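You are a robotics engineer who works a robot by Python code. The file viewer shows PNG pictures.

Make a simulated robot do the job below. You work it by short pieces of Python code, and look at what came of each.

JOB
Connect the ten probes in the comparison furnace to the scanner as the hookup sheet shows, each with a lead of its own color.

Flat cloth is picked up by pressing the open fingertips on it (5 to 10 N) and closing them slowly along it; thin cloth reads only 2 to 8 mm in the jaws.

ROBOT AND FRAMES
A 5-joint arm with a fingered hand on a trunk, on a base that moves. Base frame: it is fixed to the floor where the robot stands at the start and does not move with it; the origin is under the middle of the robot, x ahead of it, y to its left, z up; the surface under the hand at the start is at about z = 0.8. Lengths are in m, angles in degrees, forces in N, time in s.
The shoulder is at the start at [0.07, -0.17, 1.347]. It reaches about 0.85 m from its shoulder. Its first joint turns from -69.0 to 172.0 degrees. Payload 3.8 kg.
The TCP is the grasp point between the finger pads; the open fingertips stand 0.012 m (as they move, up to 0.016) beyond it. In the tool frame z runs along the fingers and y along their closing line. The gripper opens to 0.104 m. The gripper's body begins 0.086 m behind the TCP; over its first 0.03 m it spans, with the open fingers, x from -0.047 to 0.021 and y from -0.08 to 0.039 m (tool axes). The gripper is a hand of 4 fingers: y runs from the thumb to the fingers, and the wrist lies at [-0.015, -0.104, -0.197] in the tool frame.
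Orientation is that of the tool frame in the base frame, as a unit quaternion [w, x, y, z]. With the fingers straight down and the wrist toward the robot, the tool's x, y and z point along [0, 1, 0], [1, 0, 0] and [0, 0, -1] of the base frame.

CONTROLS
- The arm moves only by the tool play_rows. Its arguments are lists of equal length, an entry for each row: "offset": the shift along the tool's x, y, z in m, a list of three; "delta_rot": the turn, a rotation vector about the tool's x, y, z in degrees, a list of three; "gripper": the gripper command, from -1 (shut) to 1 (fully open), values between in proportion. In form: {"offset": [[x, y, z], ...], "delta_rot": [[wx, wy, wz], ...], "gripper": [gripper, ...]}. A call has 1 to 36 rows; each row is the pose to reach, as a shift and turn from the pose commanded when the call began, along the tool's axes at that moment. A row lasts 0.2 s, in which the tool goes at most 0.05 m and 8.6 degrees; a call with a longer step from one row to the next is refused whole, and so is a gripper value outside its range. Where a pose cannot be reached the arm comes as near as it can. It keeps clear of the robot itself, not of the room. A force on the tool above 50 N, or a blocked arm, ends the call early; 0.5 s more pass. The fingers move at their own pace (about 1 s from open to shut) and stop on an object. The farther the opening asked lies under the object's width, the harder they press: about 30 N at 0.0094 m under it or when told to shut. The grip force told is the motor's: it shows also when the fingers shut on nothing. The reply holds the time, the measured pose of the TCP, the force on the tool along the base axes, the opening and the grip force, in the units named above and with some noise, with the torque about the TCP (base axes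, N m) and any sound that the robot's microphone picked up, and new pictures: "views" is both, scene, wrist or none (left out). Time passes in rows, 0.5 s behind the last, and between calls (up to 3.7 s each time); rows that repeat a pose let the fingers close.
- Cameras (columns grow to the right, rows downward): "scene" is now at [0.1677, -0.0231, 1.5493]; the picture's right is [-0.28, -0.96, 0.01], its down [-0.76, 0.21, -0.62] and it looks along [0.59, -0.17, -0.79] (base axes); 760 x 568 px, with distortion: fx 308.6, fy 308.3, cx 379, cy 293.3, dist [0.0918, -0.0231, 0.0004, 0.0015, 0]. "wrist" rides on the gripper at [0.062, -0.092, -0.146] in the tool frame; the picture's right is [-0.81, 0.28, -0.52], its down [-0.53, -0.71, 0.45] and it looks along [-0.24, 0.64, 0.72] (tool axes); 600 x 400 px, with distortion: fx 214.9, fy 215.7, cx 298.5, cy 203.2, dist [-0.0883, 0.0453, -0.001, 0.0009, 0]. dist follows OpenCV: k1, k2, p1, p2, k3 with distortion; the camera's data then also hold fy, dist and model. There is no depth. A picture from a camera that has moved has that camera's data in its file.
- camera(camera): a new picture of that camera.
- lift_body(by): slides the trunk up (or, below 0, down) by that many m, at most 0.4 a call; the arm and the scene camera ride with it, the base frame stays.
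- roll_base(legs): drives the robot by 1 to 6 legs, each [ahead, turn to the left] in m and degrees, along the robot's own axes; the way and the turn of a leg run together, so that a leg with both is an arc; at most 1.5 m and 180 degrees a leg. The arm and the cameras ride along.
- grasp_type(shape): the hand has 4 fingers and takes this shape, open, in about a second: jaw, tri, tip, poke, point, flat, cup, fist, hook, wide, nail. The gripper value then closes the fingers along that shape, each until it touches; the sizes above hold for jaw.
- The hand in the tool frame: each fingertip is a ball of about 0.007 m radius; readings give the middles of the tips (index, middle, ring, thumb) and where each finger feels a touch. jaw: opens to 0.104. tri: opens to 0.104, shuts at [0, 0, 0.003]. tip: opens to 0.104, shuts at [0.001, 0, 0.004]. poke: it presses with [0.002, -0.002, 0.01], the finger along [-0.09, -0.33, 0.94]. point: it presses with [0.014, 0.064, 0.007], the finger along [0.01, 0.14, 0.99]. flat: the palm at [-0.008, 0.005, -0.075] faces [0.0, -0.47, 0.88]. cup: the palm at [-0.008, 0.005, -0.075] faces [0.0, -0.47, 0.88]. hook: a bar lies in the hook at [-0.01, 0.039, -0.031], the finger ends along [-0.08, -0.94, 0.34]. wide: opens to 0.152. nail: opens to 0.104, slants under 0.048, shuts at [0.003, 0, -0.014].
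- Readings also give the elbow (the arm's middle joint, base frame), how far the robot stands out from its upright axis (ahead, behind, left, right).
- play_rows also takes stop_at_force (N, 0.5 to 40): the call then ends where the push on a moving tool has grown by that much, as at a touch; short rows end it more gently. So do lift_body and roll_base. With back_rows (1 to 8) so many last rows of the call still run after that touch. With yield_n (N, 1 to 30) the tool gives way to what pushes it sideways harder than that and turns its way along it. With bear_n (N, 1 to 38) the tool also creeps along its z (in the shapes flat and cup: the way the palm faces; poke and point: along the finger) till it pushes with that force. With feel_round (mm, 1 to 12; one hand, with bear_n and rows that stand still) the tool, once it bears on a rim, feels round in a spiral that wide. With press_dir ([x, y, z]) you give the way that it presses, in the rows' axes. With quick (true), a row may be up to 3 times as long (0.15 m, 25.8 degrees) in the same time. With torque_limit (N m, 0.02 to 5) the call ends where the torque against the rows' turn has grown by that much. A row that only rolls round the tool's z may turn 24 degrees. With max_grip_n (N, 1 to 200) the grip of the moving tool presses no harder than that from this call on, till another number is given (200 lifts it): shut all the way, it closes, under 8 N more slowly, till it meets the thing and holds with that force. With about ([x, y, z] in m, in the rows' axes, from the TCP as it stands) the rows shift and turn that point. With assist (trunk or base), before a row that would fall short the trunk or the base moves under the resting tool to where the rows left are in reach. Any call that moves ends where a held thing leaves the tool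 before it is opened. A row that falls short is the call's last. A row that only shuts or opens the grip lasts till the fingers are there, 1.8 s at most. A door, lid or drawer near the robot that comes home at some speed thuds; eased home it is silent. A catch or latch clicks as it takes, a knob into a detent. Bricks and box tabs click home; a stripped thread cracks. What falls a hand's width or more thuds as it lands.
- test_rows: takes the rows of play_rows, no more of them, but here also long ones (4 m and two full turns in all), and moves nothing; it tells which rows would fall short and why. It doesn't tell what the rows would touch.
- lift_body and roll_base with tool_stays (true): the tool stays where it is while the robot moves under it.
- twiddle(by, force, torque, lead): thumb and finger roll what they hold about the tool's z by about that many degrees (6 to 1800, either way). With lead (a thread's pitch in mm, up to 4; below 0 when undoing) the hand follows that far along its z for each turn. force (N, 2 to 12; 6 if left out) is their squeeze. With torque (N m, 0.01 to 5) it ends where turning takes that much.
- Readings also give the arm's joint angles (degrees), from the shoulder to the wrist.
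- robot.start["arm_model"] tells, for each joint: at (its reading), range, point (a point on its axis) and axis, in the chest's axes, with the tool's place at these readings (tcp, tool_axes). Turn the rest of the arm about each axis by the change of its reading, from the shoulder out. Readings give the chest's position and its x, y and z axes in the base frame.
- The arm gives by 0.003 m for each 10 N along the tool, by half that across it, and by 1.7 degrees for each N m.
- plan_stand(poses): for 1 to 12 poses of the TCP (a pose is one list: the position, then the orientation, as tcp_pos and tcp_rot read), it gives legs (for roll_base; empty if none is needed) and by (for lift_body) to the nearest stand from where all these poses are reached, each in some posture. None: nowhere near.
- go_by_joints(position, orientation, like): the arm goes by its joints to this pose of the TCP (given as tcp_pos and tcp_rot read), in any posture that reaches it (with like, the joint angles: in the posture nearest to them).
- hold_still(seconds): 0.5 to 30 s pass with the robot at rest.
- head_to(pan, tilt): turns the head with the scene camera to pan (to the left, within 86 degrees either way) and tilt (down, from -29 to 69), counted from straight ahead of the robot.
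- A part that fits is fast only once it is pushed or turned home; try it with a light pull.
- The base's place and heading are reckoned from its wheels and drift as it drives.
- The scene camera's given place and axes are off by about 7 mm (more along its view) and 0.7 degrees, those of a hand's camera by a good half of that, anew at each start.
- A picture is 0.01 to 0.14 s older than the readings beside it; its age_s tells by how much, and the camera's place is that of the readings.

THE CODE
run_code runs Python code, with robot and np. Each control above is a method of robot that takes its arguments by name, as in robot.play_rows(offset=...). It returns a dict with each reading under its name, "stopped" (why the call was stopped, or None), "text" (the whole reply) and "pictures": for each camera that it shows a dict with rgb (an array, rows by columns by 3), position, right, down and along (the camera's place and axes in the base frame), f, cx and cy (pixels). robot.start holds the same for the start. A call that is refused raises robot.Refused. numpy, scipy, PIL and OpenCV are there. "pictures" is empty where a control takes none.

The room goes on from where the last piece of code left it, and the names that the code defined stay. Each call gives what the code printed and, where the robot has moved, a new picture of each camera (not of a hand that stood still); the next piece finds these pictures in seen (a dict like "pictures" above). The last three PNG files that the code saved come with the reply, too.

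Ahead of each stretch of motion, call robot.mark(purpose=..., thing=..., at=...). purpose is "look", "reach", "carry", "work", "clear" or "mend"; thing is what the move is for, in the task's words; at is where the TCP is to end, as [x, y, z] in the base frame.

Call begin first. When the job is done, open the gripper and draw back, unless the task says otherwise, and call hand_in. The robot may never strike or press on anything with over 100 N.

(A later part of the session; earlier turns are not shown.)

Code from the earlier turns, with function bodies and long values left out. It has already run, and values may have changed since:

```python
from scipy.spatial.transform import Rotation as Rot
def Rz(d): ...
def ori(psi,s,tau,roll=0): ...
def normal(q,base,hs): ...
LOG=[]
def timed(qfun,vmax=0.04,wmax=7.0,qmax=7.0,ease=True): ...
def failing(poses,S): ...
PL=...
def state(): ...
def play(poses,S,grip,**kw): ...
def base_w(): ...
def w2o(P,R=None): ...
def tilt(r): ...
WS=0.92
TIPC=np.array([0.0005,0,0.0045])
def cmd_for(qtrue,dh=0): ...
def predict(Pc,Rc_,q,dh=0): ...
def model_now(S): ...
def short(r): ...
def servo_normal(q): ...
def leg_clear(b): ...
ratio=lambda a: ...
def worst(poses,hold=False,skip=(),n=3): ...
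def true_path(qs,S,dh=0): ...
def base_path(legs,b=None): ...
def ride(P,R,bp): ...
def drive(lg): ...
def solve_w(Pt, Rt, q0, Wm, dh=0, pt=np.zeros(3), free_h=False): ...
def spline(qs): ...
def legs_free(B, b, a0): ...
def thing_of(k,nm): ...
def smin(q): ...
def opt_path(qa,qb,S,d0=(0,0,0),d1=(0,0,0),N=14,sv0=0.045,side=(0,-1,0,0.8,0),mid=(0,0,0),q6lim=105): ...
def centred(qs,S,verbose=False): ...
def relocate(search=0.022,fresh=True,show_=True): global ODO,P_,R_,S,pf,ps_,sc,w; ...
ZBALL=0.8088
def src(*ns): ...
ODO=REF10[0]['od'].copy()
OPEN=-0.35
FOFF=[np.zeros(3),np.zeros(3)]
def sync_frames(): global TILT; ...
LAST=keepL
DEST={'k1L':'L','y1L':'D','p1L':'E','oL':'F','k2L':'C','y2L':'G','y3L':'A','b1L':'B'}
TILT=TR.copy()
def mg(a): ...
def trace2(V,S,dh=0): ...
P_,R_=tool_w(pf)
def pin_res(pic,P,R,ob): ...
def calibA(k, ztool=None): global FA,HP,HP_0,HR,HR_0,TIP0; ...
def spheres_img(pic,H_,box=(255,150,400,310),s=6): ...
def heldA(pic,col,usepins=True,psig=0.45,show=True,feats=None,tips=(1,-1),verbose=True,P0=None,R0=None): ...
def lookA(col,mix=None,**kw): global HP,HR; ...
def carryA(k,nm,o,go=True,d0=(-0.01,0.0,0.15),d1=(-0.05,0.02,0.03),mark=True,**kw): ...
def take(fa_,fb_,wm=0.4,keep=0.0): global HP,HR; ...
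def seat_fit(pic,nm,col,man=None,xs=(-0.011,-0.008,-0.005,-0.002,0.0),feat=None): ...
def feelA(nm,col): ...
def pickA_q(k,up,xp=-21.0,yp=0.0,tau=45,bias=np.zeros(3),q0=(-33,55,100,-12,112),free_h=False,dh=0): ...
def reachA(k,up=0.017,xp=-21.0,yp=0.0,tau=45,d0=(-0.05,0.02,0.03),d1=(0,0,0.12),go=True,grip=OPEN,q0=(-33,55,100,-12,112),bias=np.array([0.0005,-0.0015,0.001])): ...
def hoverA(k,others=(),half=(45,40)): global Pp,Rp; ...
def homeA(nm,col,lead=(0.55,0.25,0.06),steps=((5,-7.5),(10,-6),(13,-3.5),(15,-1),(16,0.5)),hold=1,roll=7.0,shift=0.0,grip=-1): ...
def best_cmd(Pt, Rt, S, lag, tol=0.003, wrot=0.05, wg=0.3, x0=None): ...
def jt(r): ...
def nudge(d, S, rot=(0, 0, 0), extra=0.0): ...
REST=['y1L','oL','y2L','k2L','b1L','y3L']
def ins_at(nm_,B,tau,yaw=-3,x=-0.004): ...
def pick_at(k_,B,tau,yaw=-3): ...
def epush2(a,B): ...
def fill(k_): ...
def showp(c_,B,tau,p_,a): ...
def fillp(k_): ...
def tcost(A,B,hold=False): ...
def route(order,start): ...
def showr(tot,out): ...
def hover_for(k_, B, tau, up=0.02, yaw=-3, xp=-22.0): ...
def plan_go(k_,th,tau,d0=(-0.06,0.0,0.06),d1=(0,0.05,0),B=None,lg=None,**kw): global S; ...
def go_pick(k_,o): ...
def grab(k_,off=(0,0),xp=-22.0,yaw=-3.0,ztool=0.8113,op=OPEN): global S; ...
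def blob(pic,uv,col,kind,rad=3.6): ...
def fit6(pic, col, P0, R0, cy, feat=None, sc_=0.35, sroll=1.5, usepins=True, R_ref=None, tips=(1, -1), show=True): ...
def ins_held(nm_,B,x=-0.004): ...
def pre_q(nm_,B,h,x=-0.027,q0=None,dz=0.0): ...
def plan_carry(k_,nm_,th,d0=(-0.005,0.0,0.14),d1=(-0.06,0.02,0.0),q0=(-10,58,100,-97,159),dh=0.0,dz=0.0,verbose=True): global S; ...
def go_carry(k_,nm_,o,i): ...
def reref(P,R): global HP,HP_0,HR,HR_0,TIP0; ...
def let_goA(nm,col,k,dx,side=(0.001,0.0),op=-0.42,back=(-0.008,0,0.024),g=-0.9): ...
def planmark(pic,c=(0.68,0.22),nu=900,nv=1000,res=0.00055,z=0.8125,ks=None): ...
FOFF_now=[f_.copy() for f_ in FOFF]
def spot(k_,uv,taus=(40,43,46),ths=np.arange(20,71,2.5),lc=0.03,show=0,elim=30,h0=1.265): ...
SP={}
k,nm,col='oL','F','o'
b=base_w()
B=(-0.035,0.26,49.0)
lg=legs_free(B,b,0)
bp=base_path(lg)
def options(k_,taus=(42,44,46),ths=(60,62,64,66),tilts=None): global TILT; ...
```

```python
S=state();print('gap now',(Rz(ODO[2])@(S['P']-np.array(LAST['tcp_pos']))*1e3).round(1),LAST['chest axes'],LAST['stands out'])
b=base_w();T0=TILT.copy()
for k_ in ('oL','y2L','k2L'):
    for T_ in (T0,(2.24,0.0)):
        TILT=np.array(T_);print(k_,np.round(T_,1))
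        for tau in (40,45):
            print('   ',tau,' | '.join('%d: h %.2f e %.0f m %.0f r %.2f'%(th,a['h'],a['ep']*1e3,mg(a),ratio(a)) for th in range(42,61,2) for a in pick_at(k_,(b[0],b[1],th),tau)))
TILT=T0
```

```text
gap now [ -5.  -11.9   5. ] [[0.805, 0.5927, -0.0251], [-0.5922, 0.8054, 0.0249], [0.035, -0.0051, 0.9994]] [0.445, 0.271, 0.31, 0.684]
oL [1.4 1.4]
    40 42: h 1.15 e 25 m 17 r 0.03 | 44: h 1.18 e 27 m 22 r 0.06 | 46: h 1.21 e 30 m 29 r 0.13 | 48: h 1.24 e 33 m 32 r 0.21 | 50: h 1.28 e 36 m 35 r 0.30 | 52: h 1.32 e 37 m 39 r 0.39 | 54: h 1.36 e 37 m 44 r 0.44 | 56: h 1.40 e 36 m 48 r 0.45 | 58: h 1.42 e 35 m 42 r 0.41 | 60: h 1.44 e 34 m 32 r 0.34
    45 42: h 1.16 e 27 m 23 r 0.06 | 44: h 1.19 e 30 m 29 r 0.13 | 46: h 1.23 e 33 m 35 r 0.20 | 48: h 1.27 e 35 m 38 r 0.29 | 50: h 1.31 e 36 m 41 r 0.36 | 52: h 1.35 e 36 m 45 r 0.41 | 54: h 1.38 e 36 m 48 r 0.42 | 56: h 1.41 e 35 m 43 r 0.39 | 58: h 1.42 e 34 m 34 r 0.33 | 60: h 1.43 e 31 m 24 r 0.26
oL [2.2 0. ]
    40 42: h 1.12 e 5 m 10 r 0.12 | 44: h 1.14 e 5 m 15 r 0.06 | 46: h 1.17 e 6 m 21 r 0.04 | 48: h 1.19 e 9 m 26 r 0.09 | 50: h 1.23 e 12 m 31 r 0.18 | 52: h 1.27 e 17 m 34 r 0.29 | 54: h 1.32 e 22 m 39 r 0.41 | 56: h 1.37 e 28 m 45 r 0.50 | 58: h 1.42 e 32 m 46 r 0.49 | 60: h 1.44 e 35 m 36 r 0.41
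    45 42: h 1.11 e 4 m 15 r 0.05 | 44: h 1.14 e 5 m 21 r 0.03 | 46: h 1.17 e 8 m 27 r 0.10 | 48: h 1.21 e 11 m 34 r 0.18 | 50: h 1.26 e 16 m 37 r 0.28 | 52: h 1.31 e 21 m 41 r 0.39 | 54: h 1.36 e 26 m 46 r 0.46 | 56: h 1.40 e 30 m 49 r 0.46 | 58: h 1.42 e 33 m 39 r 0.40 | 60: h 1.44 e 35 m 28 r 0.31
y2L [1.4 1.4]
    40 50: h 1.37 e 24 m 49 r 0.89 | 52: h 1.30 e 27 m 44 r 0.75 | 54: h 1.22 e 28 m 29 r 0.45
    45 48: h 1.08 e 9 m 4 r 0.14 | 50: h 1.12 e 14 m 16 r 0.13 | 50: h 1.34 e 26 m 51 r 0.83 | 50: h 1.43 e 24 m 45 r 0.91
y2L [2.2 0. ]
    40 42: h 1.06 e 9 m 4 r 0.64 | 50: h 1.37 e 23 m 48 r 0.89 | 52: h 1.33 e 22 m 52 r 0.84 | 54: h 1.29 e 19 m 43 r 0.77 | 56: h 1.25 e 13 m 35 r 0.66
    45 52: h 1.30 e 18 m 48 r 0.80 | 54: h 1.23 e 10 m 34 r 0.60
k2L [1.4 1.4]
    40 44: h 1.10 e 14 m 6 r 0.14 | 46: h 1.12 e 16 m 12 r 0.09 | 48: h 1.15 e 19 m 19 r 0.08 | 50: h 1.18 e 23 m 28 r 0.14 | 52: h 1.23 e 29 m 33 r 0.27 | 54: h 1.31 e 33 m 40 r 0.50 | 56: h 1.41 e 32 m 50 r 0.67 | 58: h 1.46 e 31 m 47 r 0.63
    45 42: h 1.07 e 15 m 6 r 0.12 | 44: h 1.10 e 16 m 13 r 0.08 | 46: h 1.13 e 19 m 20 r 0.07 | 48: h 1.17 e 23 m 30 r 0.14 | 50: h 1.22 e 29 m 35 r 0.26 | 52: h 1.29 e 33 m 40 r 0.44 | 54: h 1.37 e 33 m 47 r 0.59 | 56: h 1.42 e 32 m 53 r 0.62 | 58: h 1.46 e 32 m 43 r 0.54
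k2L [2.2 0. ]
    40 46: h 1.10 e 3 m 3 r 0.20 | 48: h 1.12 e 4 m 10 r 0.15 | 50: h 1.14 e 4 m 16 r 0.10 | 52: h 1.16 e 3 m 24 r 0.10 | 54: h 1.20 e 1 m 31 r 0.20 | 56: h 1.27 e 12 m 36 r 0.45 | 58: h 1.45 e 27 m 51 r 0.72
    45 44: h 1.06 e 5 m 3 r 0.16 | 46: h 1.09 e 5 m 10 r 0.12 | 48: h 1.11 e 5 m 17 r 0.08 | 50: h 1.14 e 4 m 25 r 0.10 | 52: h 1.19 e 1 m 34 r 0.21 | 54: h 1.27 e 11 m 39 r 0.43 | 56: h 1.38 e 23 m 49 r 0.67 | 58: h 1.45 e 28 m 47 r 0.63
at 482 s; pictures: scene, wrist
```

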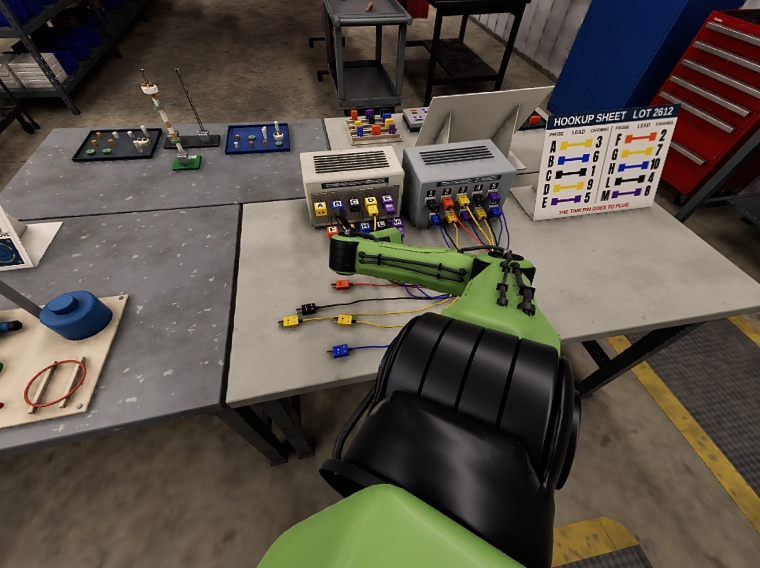

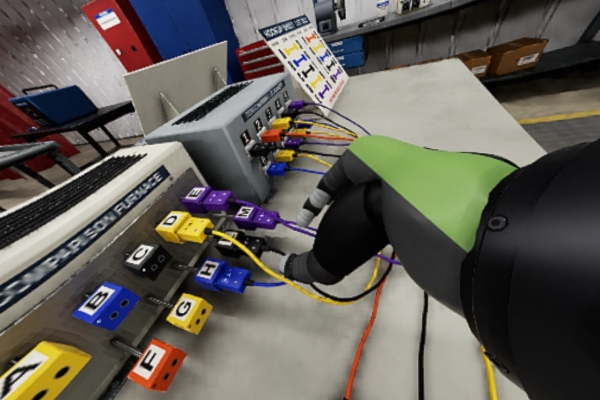

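```python
k,nm,col='y2L','G','y'
u,v,psi=PL[k];robot.mark(purpose='reach',thing=thing_of(k,nm),at=w2o(np.array([u,v,0.811])).tolist())
r=drive([[0.0,4.2]]);relocate();sync_frames();print(LAST['chest axes'])
```

```text
drove [[0.0, 4.2]] None tilt [1.73 1.38] F [-0.1  0.6 -0.9]
loc ['B,*****', 'A,B,F,G,****'] rms 0.08 pe [[0.0, -0.1, 0.2, -0.0, -0.0, -0.0], [-0.0, 0.1, -0.4, 0.1, 0.0, -0.0]] base [-0.028  0.257 54.46 ]
tool [0.7339 0.1982 0.9234] model-seen [-3.4 -4.6 -2.5] hs 1.266 base off wheels [-0.001 -0.001  0.101]
frame offsets [[0.4, -2.0, 0.1], [-1.9, 2.4, 4.3]]
[[0.7597, 0.6499, -0.0242], [-0.6492, 0.76, 0.0302], [0.038, -0.0073, 0.9993]]
at 483 s; pictures: scene, wrist, b.png
```

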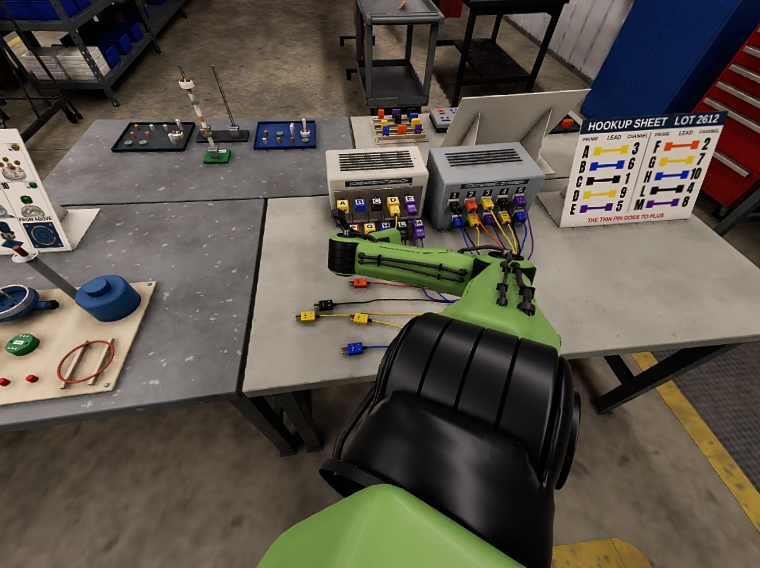

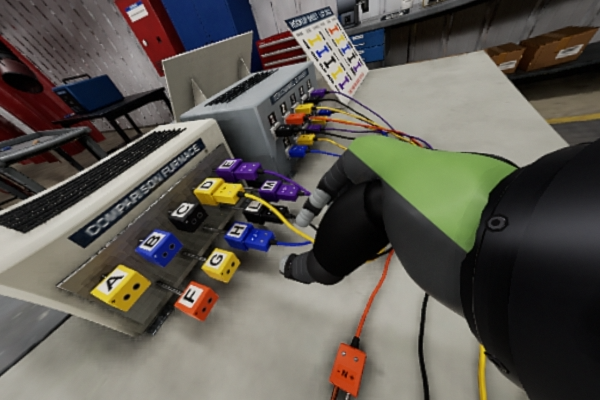

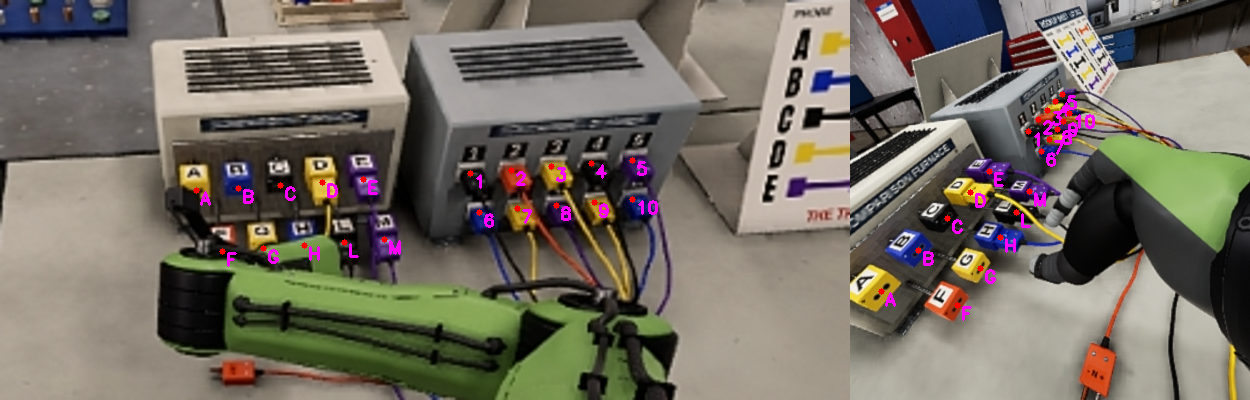

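```python
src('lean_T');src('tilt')
prev=None
for i,l in enumerate(LOG):
    x,y,hd=l['robot x, y, heading'];t_=tilt(l);p_=Rz(ODO[2])[:2,:2]@[x,y]+ODO[:2];cur=np.r_[p_,hd+ODO[2],t_]
    if prev is None or np.abs((cur-prev)/[0.01,0.01,1.5,0.15,0.15]).max()>1:
        c_=Rz(hd).T@(np.array(l['chest position'])-[x,y,0]);print(i,l['clock'],'pos',p_.round(3),'th %.1f'%(hd+ODO[2]),'tilt',t_.round(2),'chest',c_.round(4),'h %.3f'%(1.3466-0.8-l['trunk travel left (down, up)'][0]));prev=cur
```

```text
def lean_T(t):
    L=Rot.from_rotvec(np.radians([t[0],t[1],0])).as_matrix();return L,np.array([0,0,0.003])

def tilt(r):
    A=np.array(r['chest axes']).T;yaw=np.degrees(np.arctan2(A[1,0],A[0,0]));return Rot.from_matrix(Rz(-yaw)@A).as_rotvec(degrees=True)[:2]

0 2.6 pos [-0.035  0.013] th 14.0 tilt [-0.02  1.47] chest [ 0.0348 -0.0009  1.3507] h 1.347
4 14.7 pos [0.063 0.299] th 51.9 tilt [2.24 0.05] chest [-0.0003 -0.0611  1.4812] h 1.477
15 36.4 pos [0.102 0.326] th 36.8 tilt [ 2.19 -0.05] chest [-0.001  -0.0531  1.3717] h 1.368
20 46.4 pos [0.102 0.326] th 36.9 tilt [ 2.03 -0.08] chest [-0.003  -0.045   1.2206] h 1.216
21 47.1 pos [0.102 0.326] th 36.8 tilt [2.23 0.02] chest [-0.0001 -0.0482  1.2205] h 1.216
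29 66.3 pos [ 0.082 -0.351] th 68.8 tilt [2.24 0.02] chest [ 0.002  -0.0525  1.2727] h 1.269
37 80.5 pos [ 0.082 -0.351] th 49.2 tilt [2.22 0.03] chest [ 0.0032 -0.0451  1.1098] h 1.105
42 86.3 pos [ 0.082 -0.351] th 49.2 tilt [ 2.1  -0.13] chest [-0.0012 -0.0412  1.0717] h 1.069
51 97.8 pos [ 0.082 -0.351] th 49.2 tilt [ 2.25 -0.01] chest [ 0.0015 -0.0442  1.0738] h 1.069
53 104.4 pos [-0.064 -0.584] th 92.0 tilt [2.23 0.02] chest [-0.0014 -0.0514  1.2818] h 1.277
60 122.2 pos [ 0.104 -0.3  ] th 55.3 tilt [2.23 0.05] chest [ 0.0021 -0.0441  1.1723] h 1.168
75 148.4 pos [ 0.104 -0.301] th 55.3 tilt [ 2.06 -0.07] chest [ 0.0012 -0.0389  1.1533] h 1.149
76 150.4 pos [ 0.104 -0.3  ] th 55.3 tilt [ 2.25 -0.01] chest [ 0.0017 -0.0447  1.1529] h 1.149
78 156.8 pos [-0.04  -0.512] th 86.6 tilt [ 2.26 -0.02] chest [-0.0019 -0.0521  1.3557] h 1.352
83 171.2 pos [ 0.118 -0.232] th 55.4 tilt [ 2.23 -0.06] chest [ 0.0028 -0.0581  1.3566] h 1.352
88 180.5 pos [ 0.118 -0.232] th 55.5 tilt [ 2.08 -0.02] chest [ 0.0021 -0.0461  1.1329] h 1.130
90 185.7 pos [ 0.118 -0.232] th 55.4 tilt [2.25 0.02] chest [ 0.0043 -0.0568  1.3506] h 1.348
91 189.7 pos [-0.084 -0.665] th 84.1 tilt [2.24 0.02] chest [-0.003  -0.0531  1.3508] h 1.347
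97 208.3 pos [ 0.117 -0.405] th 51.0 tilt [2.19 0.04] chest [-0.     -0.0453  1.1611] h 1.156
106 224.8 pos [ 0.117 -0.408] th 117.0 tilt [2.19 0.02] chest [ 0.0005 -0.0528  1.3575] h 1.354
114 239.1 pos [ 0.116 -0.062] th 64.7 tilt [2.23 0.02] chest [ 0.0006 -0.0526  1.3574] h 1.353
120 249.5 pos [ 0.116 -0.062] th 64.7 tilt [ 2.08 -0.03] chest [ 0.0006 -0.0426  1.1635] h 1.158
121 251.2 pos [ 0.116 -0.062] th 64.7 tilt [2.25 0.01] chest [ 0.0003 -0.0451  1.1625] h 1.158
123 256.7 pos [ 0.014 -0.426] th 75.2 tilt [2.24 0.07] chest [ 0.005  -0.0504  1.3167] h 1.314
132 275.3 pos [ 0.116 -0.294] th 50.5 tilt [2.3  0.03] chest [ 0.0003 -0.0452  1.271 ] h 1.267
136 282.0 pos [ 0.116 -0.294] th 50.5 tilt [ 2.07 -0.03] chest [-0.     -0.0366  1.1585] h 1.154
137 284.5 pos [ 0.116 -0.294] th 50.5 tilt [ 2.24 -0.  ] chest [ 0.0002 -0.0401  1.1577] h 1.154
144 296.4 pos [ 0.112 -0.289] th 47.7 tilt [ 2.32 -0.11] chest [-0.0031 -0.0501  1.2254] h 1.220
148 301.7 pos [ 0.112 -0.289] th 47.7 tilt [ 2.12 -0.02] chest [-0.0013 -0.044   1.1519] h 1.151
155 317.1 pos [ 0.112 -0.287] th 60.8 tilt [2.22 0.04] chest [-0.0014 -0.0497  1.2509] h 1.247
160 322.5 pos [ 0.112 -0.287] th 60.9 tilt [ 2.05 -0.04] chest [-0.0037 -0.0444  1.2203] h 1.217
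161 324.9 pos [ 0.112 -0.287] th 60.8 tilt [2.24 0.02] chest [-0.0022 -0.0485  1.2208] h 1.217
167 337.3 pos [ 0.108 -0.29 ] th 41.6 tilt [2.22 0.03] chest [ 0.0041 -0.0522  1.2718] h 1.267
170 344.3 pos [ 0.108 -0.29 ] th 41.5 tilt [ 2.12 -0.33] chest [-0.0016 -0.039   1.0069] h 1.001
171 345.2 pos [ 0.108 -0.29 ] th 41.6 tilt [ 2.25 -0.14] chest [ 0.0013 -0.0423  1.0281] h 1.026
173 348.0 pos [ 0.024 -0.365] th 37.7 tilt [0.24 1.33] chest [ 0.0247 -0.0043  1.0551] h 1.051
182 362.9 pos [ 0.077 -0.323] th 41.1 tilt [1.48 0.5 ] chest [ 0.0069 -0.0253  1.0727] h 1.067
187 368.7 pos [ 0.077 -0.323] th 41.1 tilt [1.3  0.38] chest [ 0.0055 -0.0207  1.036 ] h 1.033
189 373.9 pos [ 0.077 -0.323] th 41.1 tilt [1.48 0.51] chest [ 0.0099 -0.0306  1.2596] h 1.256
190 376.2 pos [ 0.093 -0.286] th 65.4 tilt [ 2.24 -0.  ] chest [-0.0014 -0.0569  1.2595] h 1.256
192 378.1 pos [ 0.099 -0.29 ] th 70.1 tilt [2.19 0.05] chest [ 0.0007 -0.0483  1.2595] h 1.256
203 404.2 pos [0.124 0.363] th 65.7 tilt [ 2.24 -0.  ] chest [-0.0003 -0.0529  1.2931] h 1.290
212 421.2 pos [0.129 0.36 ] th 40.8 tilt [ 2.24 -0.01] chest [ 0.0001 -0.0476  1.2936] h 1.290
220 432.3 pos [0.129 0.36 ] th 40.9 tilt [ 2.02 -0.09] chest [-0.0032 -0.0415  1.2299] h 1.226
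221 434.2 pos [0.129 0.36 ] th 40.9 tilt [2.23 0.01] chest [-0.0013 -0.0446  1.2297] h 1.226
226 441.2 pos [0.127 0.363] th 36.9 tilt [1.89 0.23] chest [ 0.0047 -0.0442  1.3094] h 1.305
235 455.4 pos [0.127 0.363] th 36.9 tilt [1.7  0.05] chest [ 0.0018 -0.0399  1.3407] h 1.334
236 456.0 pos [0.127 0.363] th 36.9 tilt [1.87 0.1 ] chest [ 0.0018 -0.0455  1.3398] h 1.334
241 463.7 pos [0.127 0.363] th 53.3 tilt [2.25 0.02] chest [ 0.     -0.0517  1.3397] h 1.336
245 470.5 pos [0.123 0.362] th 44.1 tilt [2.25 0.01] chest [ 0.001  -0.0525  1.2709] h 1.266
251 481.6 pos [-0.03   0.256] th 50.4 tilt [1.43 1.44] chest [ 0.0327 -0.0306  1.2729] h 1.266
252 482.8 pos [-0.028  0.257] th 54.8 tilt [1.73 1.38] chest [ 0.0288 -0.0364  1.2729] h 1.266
at 483 s; pictures: none, as the robot has not moved
```

```python
k,nm,col='oL','F','o';S=state();b=base_w();B=(0.035,0.375,38.5)
lg=legs_free(B,b,0);bp=base_path(lg);rd=ride(P_,R_,bp);print(np.round(lg,3).tolist(),'legs %.3f'%min(leg_clear(x) for x in bp),worst(rd),'max v %.2f'%max(P[1] for P,R in rd),rd[-1][0].round(3))
if min(leg_clear(x) for x in bp)>0.03 and worst(rd)[0][1]>25:
    u,v,psi=PL[k];robot.mark(purpose='reach',thing=thing_of(k,nm),at=w2o(np.array([u,v,0.811])).tolist())
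    r=drive(lg);relocate();sync_frames()
```

```text
[[0.134, 14.99], [0.0, -30.95]] legs 0.115 [('plugD', 60, 0, 26), ('plugH', 65, 0, 26), ('plugL', 70, 0, 27)] max v 0.52 [0.751 0.109 0.923]
drove [[0.134, 14.99], [0.0, -30.95]] None tilt [0.17 1.36] F [0.2 0.7 0.6]
loc ['A,B,F,*****', 'C,**'] rms 0.09 pe [[-0.6, 0.1, 0.4, -0.1, 0.0, -0.0], [0.6, -0.1, -0.7, 0.1, 0.0, 0.0]] base [ 0.031  0.377 38.082]
tool [0.7498 0.1113 0.9177] model-seen [-1.5 -3.1 -1.2] hs 1.266 base off wheels [ 0.001  0.002 -0.352]
frame offsets [[0.4, -2.3, 0.1], [0.2, 1.2, 0.5]]
at 486 s; pictures: scene, wrist, b.png
```

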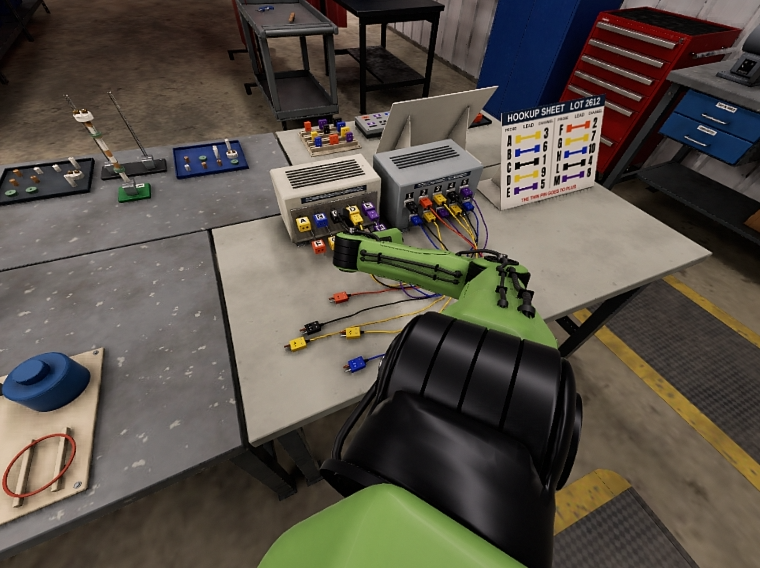

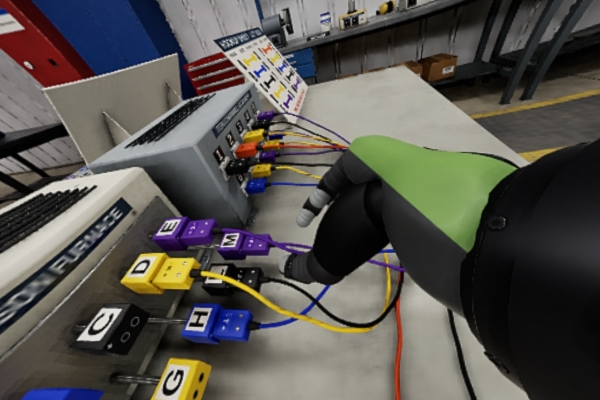

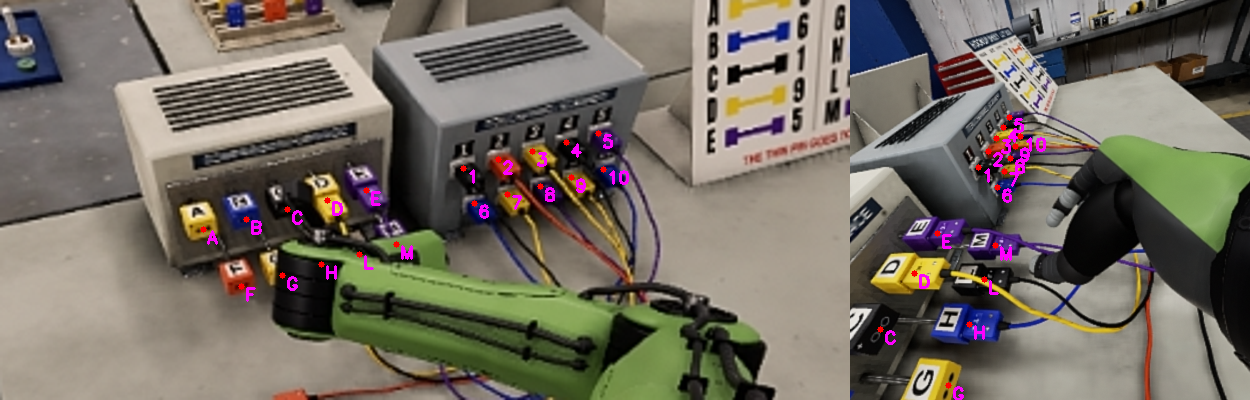

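```python
options(k,taus=(40,43,46),ths=(48,50,52,54,56),tilts=((0.2,1.35),(1.35,0.58),(2.24,0)))
```

```text
tau 40 pick ['h 1.262 e 23 m 31 r 0.19'] [array([-34.,  66.,  86.,  -2., 124.])]
    lean [0.2 1.4] | 50: h 1.234 e 20/18 m 23 | 52: h 1.265 e 20/19 m 19 | 54: h 1.292 e 19/19 m 16 | 56: h 1.315 e 18/20 m 14
    lean [1.4 0.6] | 50: h 1.194 e 6/11 m 15 | 52: h 1.236 e 7/12 m 21 | 54: h 1.269 e 8/13 m 17 | 56: h 1.298 e 9/14 m 14
    lean [2.2 0. ] | 52: h 1.207 e 15/27 m 14 | 54: h 1.248 e 19/30 m 18 | 56: h 1.281 e 22/33 m 14
tau 43 pick ['h 1.266 e 22 m 32 r 0.21'] [array([-32.,  64.,  84.,   2., 123.])]
    lean [0.2 1.4] | 50: h 1.215 e 20/18 m 20 | 52: h 1.247 e 20/19 m 16 | 54: h 1.274 e 19/19 m 13 | 56: h 1.297 e 18/20 m 10
    lean [1.4 0.6] | 52: h 1.218 e 7/12 m 18 | 54: h 1.251 e 8/13 m 14 | 56: h 1.279 e 8/14 m 10
    lean [2.2 0. ] | 52: h 1.189 e 13/24 m 13 | 54: h 1.230 e 15/26 m 15 | 56: h 1.263 e 18/29 m 11
tau 46 pick ['h 1.270 e 22 m 34 r 0.22'] [array([-31.,  61.,  81.,   6., 123.])]
    lean [0.2 1.4] | 50: h 1.196 e 20/18 m 17 | 52: h 1.228 e 19/19 m 13 | 54: h 1.255 e 19/19 m 9 | 56: h 1.278 e 18/20 m 7
    lean [1.4 0.6] | 52: h 1.199 e 6/12 m 15 | 54: h 1.233 e 7/13 m 11 | 56: h 1.261 e 8/14 m 7
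    lean [2.2 0. ] | 54: h 1.211 e 12/23 m 12 | 56: h 1.244 e 14/25 m 8
at 486 s; pictures: none, as the robot has not moved
```

```python
PL['oL']=(0.687,0.254,85.0)
def pick_h(k_,dh,tau=44,yaw=-3,up=0.0,xp=-22.0,q0=(-33,62,90,0,122),W=(1,0.4,1.5)):
    u,v,psi=PL[k_];F=Rz(psi);c=np.array([u,v,ZBALL+up])+F@np.array([0.0175+xp*1e-3,0,0])
    q,_,e,res=solve_w(c,ori(psi+yaw,'A',tau),np.array(q0,float),np.diag(W)@F.T,dh,TIPC);qn,ep,er=cmd_for(q,dh);return dict(q=q,qn=qn,ep=ep,err=F.T@e,r=ratio(dict(n=normal(qn,(0,0,0),1.3)[0])))
for dh in (0,-0.02,-0.04,-0.06,-0.08):
    for tau in (44,):
        a=pick_h(k,dh,tau);h_=pick_h(k,dh,tau,up=0.02);print(dh,tau,a['q'].round(),a['err'].round(1),'e %.0f r %.2f'%(a['ep']*1e3,a['r']),'| hover',h_['err'].round(1),'e %.0f r %.2f'%(h_['ep']*1e3,h_['r']))
S=state();print('gap now',(Rz(ODO[2])@(S['P']-np.array(LAST['tcp_pos']))*1e3).round(1),'model',cmd_for(model_now(S)[2])[1])
```

```text
0 44 [-32.  63.  82.   5. 123.] [-0.5 -0.4 -0.1] e 23 r 0.20 | hover [2.8 3.7 0.7] e 23 r 0.13
-0.02 44 [-37.  71.  87.   0. 130.] [2.7 3.5 0.7] e 22 r 0.13 | hover [ 7.3 -5.6  3.2] e 21 r 0.14
-0.04 44 [-37.  73.  81.  14. 138.] [ 7.2 -5.2  3.2] e 21 r 0.13 | hover [-7.8 34.4 -3.5] e 21 r 0.23
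-0.06 44 [-48.  93. 110. -46. 132.] [-7.7 34.2 -3.5] e 20 r 0.23 | hover [ 10.  -24.8   7.1] e 18 r 0.20
-0.08 44 [-29.  67.  68.  39. 144.] [ 10.  -24.6   7.1] e 18 r 0.20 | hover [ 11.2 -30.5   9. ] e 17 r 0.21
gap now [ -8.8 -15.3   8.5] model 0.019900973294668004
at 486 s; pictures: scene, wrist
```

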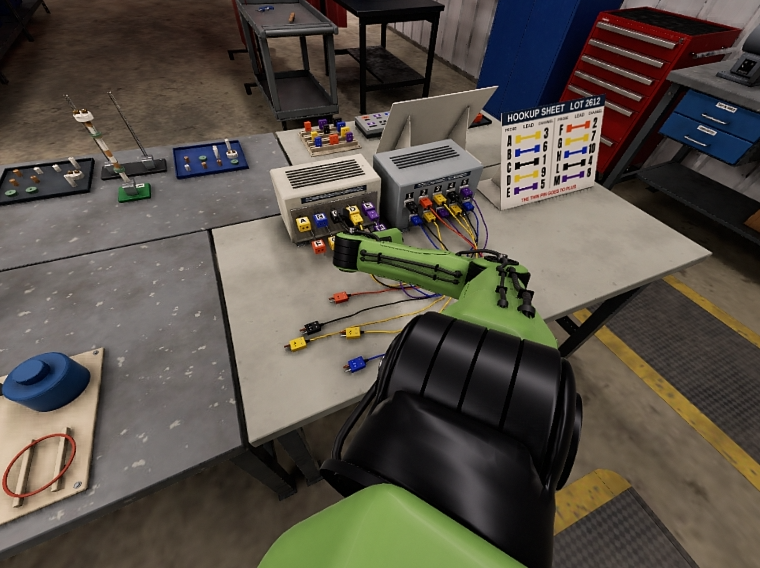

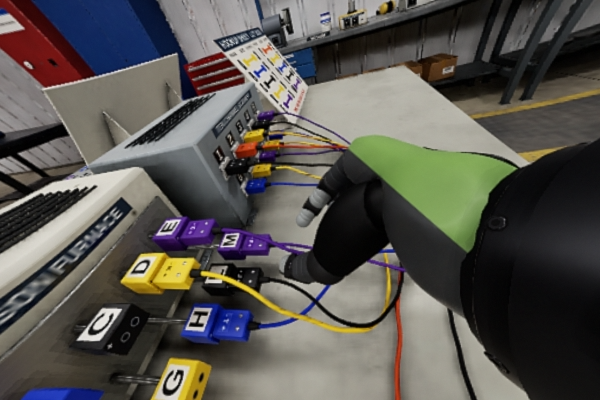

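```python
def relieve(ps,qs,S,lim=0.0195,mx=0.0026):
    out=[];gs=[]
    for (P,R),q in zip(ps,qs):
        Pt,Rt,qt=predict(P,R,q);g=P-Pt;nn=servo_normal(qt);sg=-np.sign(g@nn[:3])*float(np.clip(np.linalg.norm(g)-lim,0,mx))
        P2,R2=P+sg*nn[:3],Rot.from_rotvec(sg*nn[3:]/WS**2).as_matrix()@R;out.append((P2,R2));gs.append(np.linalg.norm(P2-predict(P2,R2,q)[0]))
    return out,np.array(gs)
def move_via(qns,grip,S,hold=False,vmax=0.04,go=True,minclear=None,skip=(),**kw):
    qs=timed(spline([S['q']]+list(qns)),vmax,7.5,8.0);tp,es=true_path(qs,S);wv=worst(tp,hold,skip);ps,f,bd=centred(qs,S)
    rt=[ratio(dict(n=normal(q,(0,0,0),1.3)[0])) for q in qs]
    if es.max()>0.02 and not f:
        f0=failing(ps,S)
        for mx in (0.0026,0.0016):
            p2,g2=relieve(ps,qs,S,mx=mx);f2=failing(p2,S)
            if f2<=f0: ps,es=p2,g2;break
            print('relief',mx,'fails',f2)
    print('path rows',len(qs),'offset',(es*1e3).round().astype(int).tolist(),'min ratio %.2f'%min(rt),bd,'clear',wv,f or '')
    if f or not go or es.max()>0.0235 or (minclear is not None and wv[0][1]<minclear): print('NOT RUN');return None
    r=play(ps,S,grip,**kw);short(r);return r
h_=pick_h(k,0,44,up=0.016,xp=-23);print(h_['err'].round(1))
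S=state();V=opt_path(S['q'],h_['qn'],S,d0=(-0.03,0.05,0.0),d1=(0,0.0,0.10),sv0=0.06);print('min sv %.3f'%min(smin(q) for q in V));trace2(V,S)
move_via(V,OPEN,S,go=False)
```

```text
[2.2 2.7 0.6]
min sv 0.055
[ -8.  59.  96. -94. 157.] [0.747 0.114 0.914] z [ 0.72 -0.13 -0.68] cam [0.69 0.22 1.06] e 19 r 0.36
[-13.  61. 100. -91. 155.] [0.737 0.129 0.914] z [ 0.72 -0.07 -0.69] cam [0.67 0.23 1.05] e 17 r 0.36
[-17.  63. 104. -88. 154.] [0.729 0.144 0.913] z [ 0.71  0.   -0.71] cam [0.65 0.24 1.05] e 15 r 0.37
[-20.  65. 106. -83. 152.] [0.723 0.159 0.91 ] z [ 0.68  0.08 -0.73] cam [0.64 0.25 1.05] e 13 r 0.38
[-24.  66. 108. -78. 151.] [0.717 0.174 0.903] z [ 0.63  0.14 -0.76] cam [0.63 0.26 1.04] e 10 r 0.41
[-26.  68. 108. -71. 149.] [0.719 0.198 0.903] z [ 0.58  0.23 -0.78] cam [0.62 0.27 1.04] e 14 r 0.48
[-29.  69. 108. -64. 147.] [0.71  0.218 0.889] z [ 0.5   0.3  -0.81] cam [0.61 0.28 1.04] e 17 r 0.59
[-31.  71. 107. -57. 146.] [0.721 0.227 0.888] z [ 0.47  0.36 -0.81] cam [0.62 0.28 1.04] e 19 r 0.64
[-34.  73. 106. -49. 144.] [0.722 0.243 0.877] z [ 0.41  0.42 -0.81] cam [0.62 0.28 1.03] e 25 r 0.47
[-36.  75. 104. -41. 142.] [0.719 0.252 0.866] z [ 0.33  0.45 -0.83] cam [0.61 0.28 1.02] e 27 r 0.29
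[-37.  77. 102. -33. 140.] [0.714 0.256 0.856] z [ 0.26  0.49 -0.83] cam [0.61 0.27 1.01] e 26 r 0.20
[-38.  77.  99. -25. 138.] [0.706 0.257 0.846] z [ 0.2   0.52 -0.83] cam [0.61 0.26 1.  ] e 25 r 0.15
[-38.  77.  96. -17. 136.] [0.702 0.258 0.84 ] z [ 0.14  0.56 -0.81] cam [0.6  0.24 1.  ] e 25 r 0.13
[-38.  75.  92.  -9. 134.] [0.694 0.253 0.832] z [ 0.09  0.61 -0.79] cam [0.6  0.23 0.99] e 24 r 0.13
[-38.  73.  90.  -3. 132.] [0.689 0.25  0.827] z [ 0.07  0.64 -0.76] cam [0.6  0.21 0.98] e 23 r 0.14
[-37.  72.  88.  -1. 131.] [0.687 0.249 0.825] z [ 0.06  0.66 -0.75] cam [0.59 0.21 0.98] e 23 r 0.14
[('table', 15, 0, 15), ('plugH', 73, 3, 0), ('plugL', 74, 3, 0)]
path rows 16 offset [19, 17, 15, 12, 10, 14, 17, 19, 22, 23, 23, 22, 21, 20, 19, 19] min ratio 0.13 centres [-0.4, -0.8, 1.2, 0.8, 1.2] clear [('table', 15, 0, 15), ('plugH', 73, 3, 0), ('plugL', 74, 3, 0)] 
NOT RUN
at 486 s; pictures: scene, wrist
```

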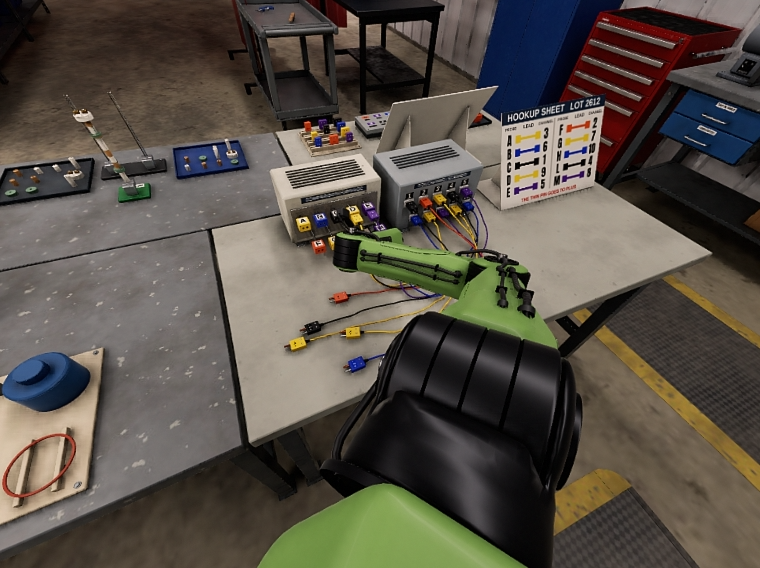

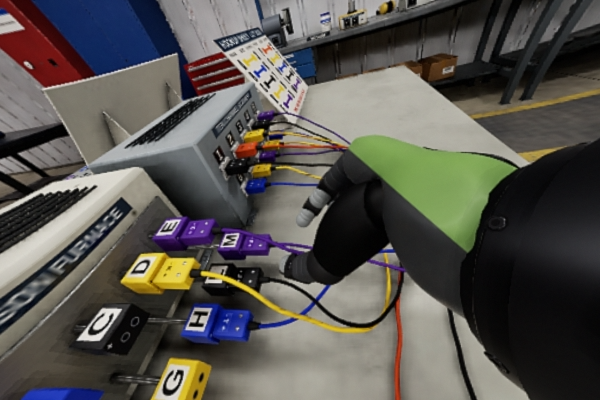

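```python
h_=pick_h(k,0,44,up=0.020,xp=-23);print(h_['err'].round(1))
S=state();V=opt_path(S['q'],h_['qn'],S,d0=(-0.03,0.05,0.0),d1=(0,0.0,0.10),sv0=0.06);print('min sv %.3f'%min(smin(q) for q in V))
r=move_via(V,OPEN,S,go=True,minclear=12)
if r is not None: hoverA(k,());print('gap',(Rz(ODO[2])@(S['P']-np.array(LAST['tcp_pos']))*1e3).round(1))
```

```text
[2.9 3.8 0.8]
min sv 0.055
relief 0.0026 fails {11}
path rows 16 offset [19, 17, 14, 12, 10, 14, 17, 19, 23, 24, 24, 23, 22, 21, 20, 20] min ratio 0.11 centres [-0.4, -0.8, 1.2, 0.8, 1.2, 1.2] clear [('table', 19, 0, 15), ('plugH', 73, 3, 0), ('plugL', 75, 3, 0)] 
NOT RUN
at 486 s; pictures: scene, wrist
```

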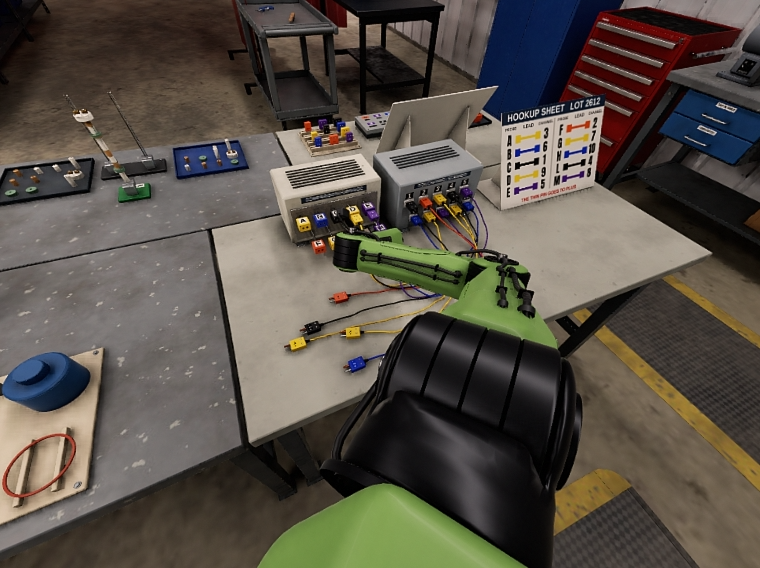

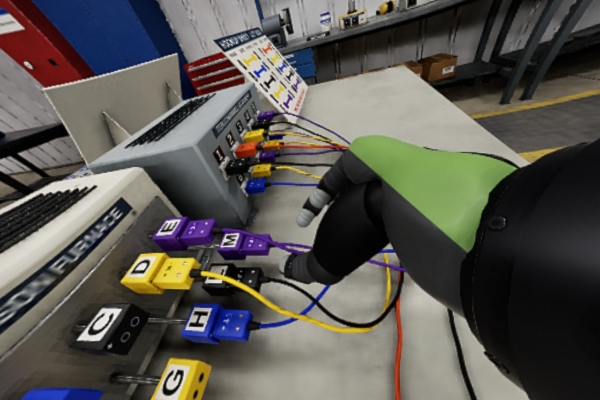

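```python
h_=pick_h(k,0,44,up=0.018,xp=-23);best=None
for d0,d1 in (((-0.03,0.05,0.0),(-0.03,0,0.10)),((-0.06,0.03,0.0),(-0.04,-0.02,0.08)),((-0.06,0.03,0.0),(-0.06,0,0.06)),((-0.06,0.03,0.0),(0,-0.04,0.06))):
    V=opt_path(S['q'],h_['qn'],S,d0=d0,d1=d1,sv0=0.06);qs=timed(spline([S['q']]+list(V)),0.04,7.5,8.0);tp,es=true_path(qs,S)
    print(d0,d1,'sv %.3f'%min(smin(q) for q in qs),'e',(es*1e3).round().astype(int).tolist(),[(P+R@TIPC).round(3).tolist() for P,R in tp[-6::2]])
    if best is None or es.max()<best[0]: best=(es.max(),V)
V=best[1];r=move_via(V,OPEN,S,go=False,minclear=12)
```

```text
(-0.03, 0.05, 0.0) (-0.03, 0, 0.1) sv 0.053 e [19, 17, 15, 13, 11, 12, 17, 12, 28, 26, 26, 26, 25, 24, 23, 23, 23] [[0.702, 0.26, 0.849], [0.694, 0.259, 0.837], [0.688, 0.25, 0.828]]
(-0.06, 0.03, 0.0) (-0.04, -0.02, 0.08) sv 0.051 e [19, 17, 15, 13, 11, 9, 14, 14, 26, 26, 26, 26, 25, 24, 23, 23, 23] [[0.694, 0.252, 0.839], [0.691, 0.254, 0.83], [0.687, 0.25, 0.827]]
(-0.06, 0.03, 0.0) (-0.06, 0, 0.06) sv 0.052 e [19, 17, 15, 13, 10, 9, 14, 12, 26, 26, 26, 26, 25, 24, 23, 23, 23] [[0.685, 0.258, 0.835], [0.685, 0.257, 0.828], [0.686, 0.25, 0.826]]
(-0.06, 0.03, 0.0) (0, -0.04, 0.06) sv 0.052 e [19, 17, 16, 14, 11, 9, 16, 15, 25, 26, 26, 26, 25, 24, 23, 23, 23] [[0.707, 0.238, 0.839], [0.698, 0.246, 0.831], [0.688, 0.248, 0.827]]
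path rows 17 offset [19, 17, 14, 12, 10, 8, 14, 12, 21, 22, 23, 22, 21, 21, 20, 19, 19] min ratio 0.13 centres [-0.4, -1.2, 1.2, 0.8, 0.8, 1.2, 1.2] clear [('table', 17, 0, 15), ('plugH', 75, 3, 0), ('plugL', 76, 3, 0)] 
NOT RUN
at 486 s; pictures: scene, wrist
```

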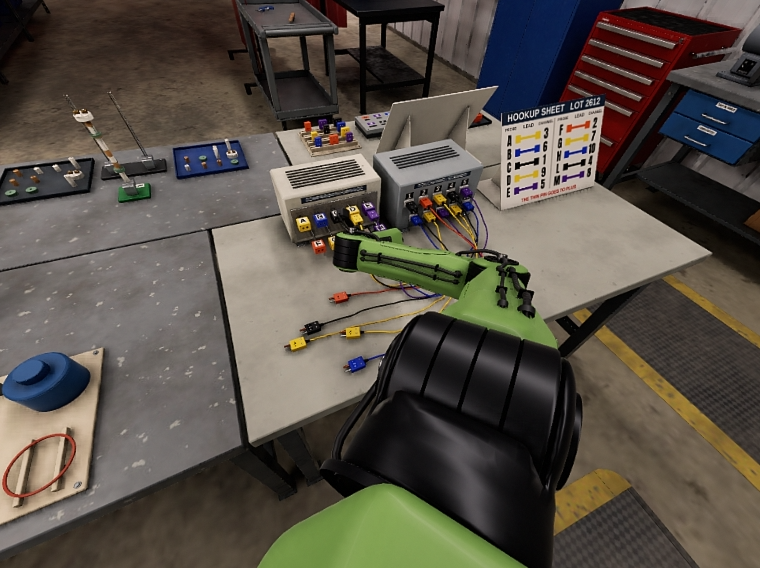

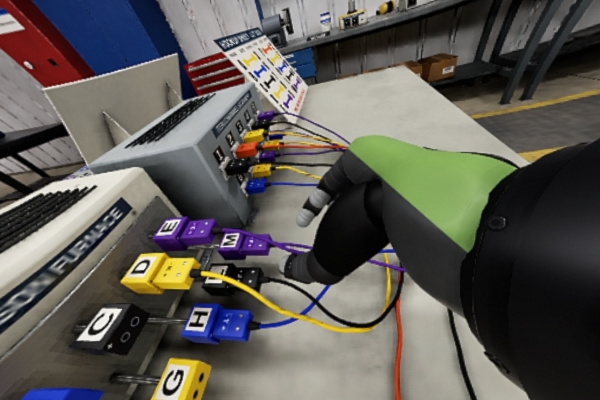

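```python
r=move_via(V,OPEN,S,go=True,minclear=12)
if r is not None: hoverA(k,());print('gap',(Rz(ODO[2])@(S['P']-np.array(LAST['tcp_pos']))*1e3).round(1))
```

```text
path rows 17 offset [19, 17, 14, 12, 10, 8, 14, 12, 21, 22, 23, 22, 21, 21, 20, 19, 19] min ratio 0.13 centres [-0.4, -1.2, 1.2, 0.8, 0.8, 1.2, 1.2] clear [('table', 17, 0, 15), ('plugH', 75, 3, 0), ('plugL', 76, 3, 0)] 
t 489.3 F [-0.1  0.5 -0.4] now [-0.1  0.5 -0.4] T [-0.01, 0.02, 0.03] tilt [0.16 1.34] w 0.0342 0.1 [-36.4  70.9 105.  -37.8 135.1] ["out of reach, approached as far as the arm can: row 12 (row 12: the arm can't take that pose from this posture; short by 0.005 m and 3.0 degrees)", 'stopped in row 13: the arm was blocked; the commanded pose is now the measured one']
loc ['A,B,F,G,*****'] rms 0.08 pe [[-0.1, -0.8, -0.4, 0.0, 0.0, 0.0]] base [ 0.03   0.375 38.136]
model-seen [ 1.  -3.8 -0. ] [0.844  0.8439 0.8425 1.2697]
tips in plug frame [[-20.3, -18.5, 33.1], [-2.5, 28.3, 32.6]]
gap [-17.8 -17.1   7.2]
at 489 s; pictures: scene, wrist, a.png
```

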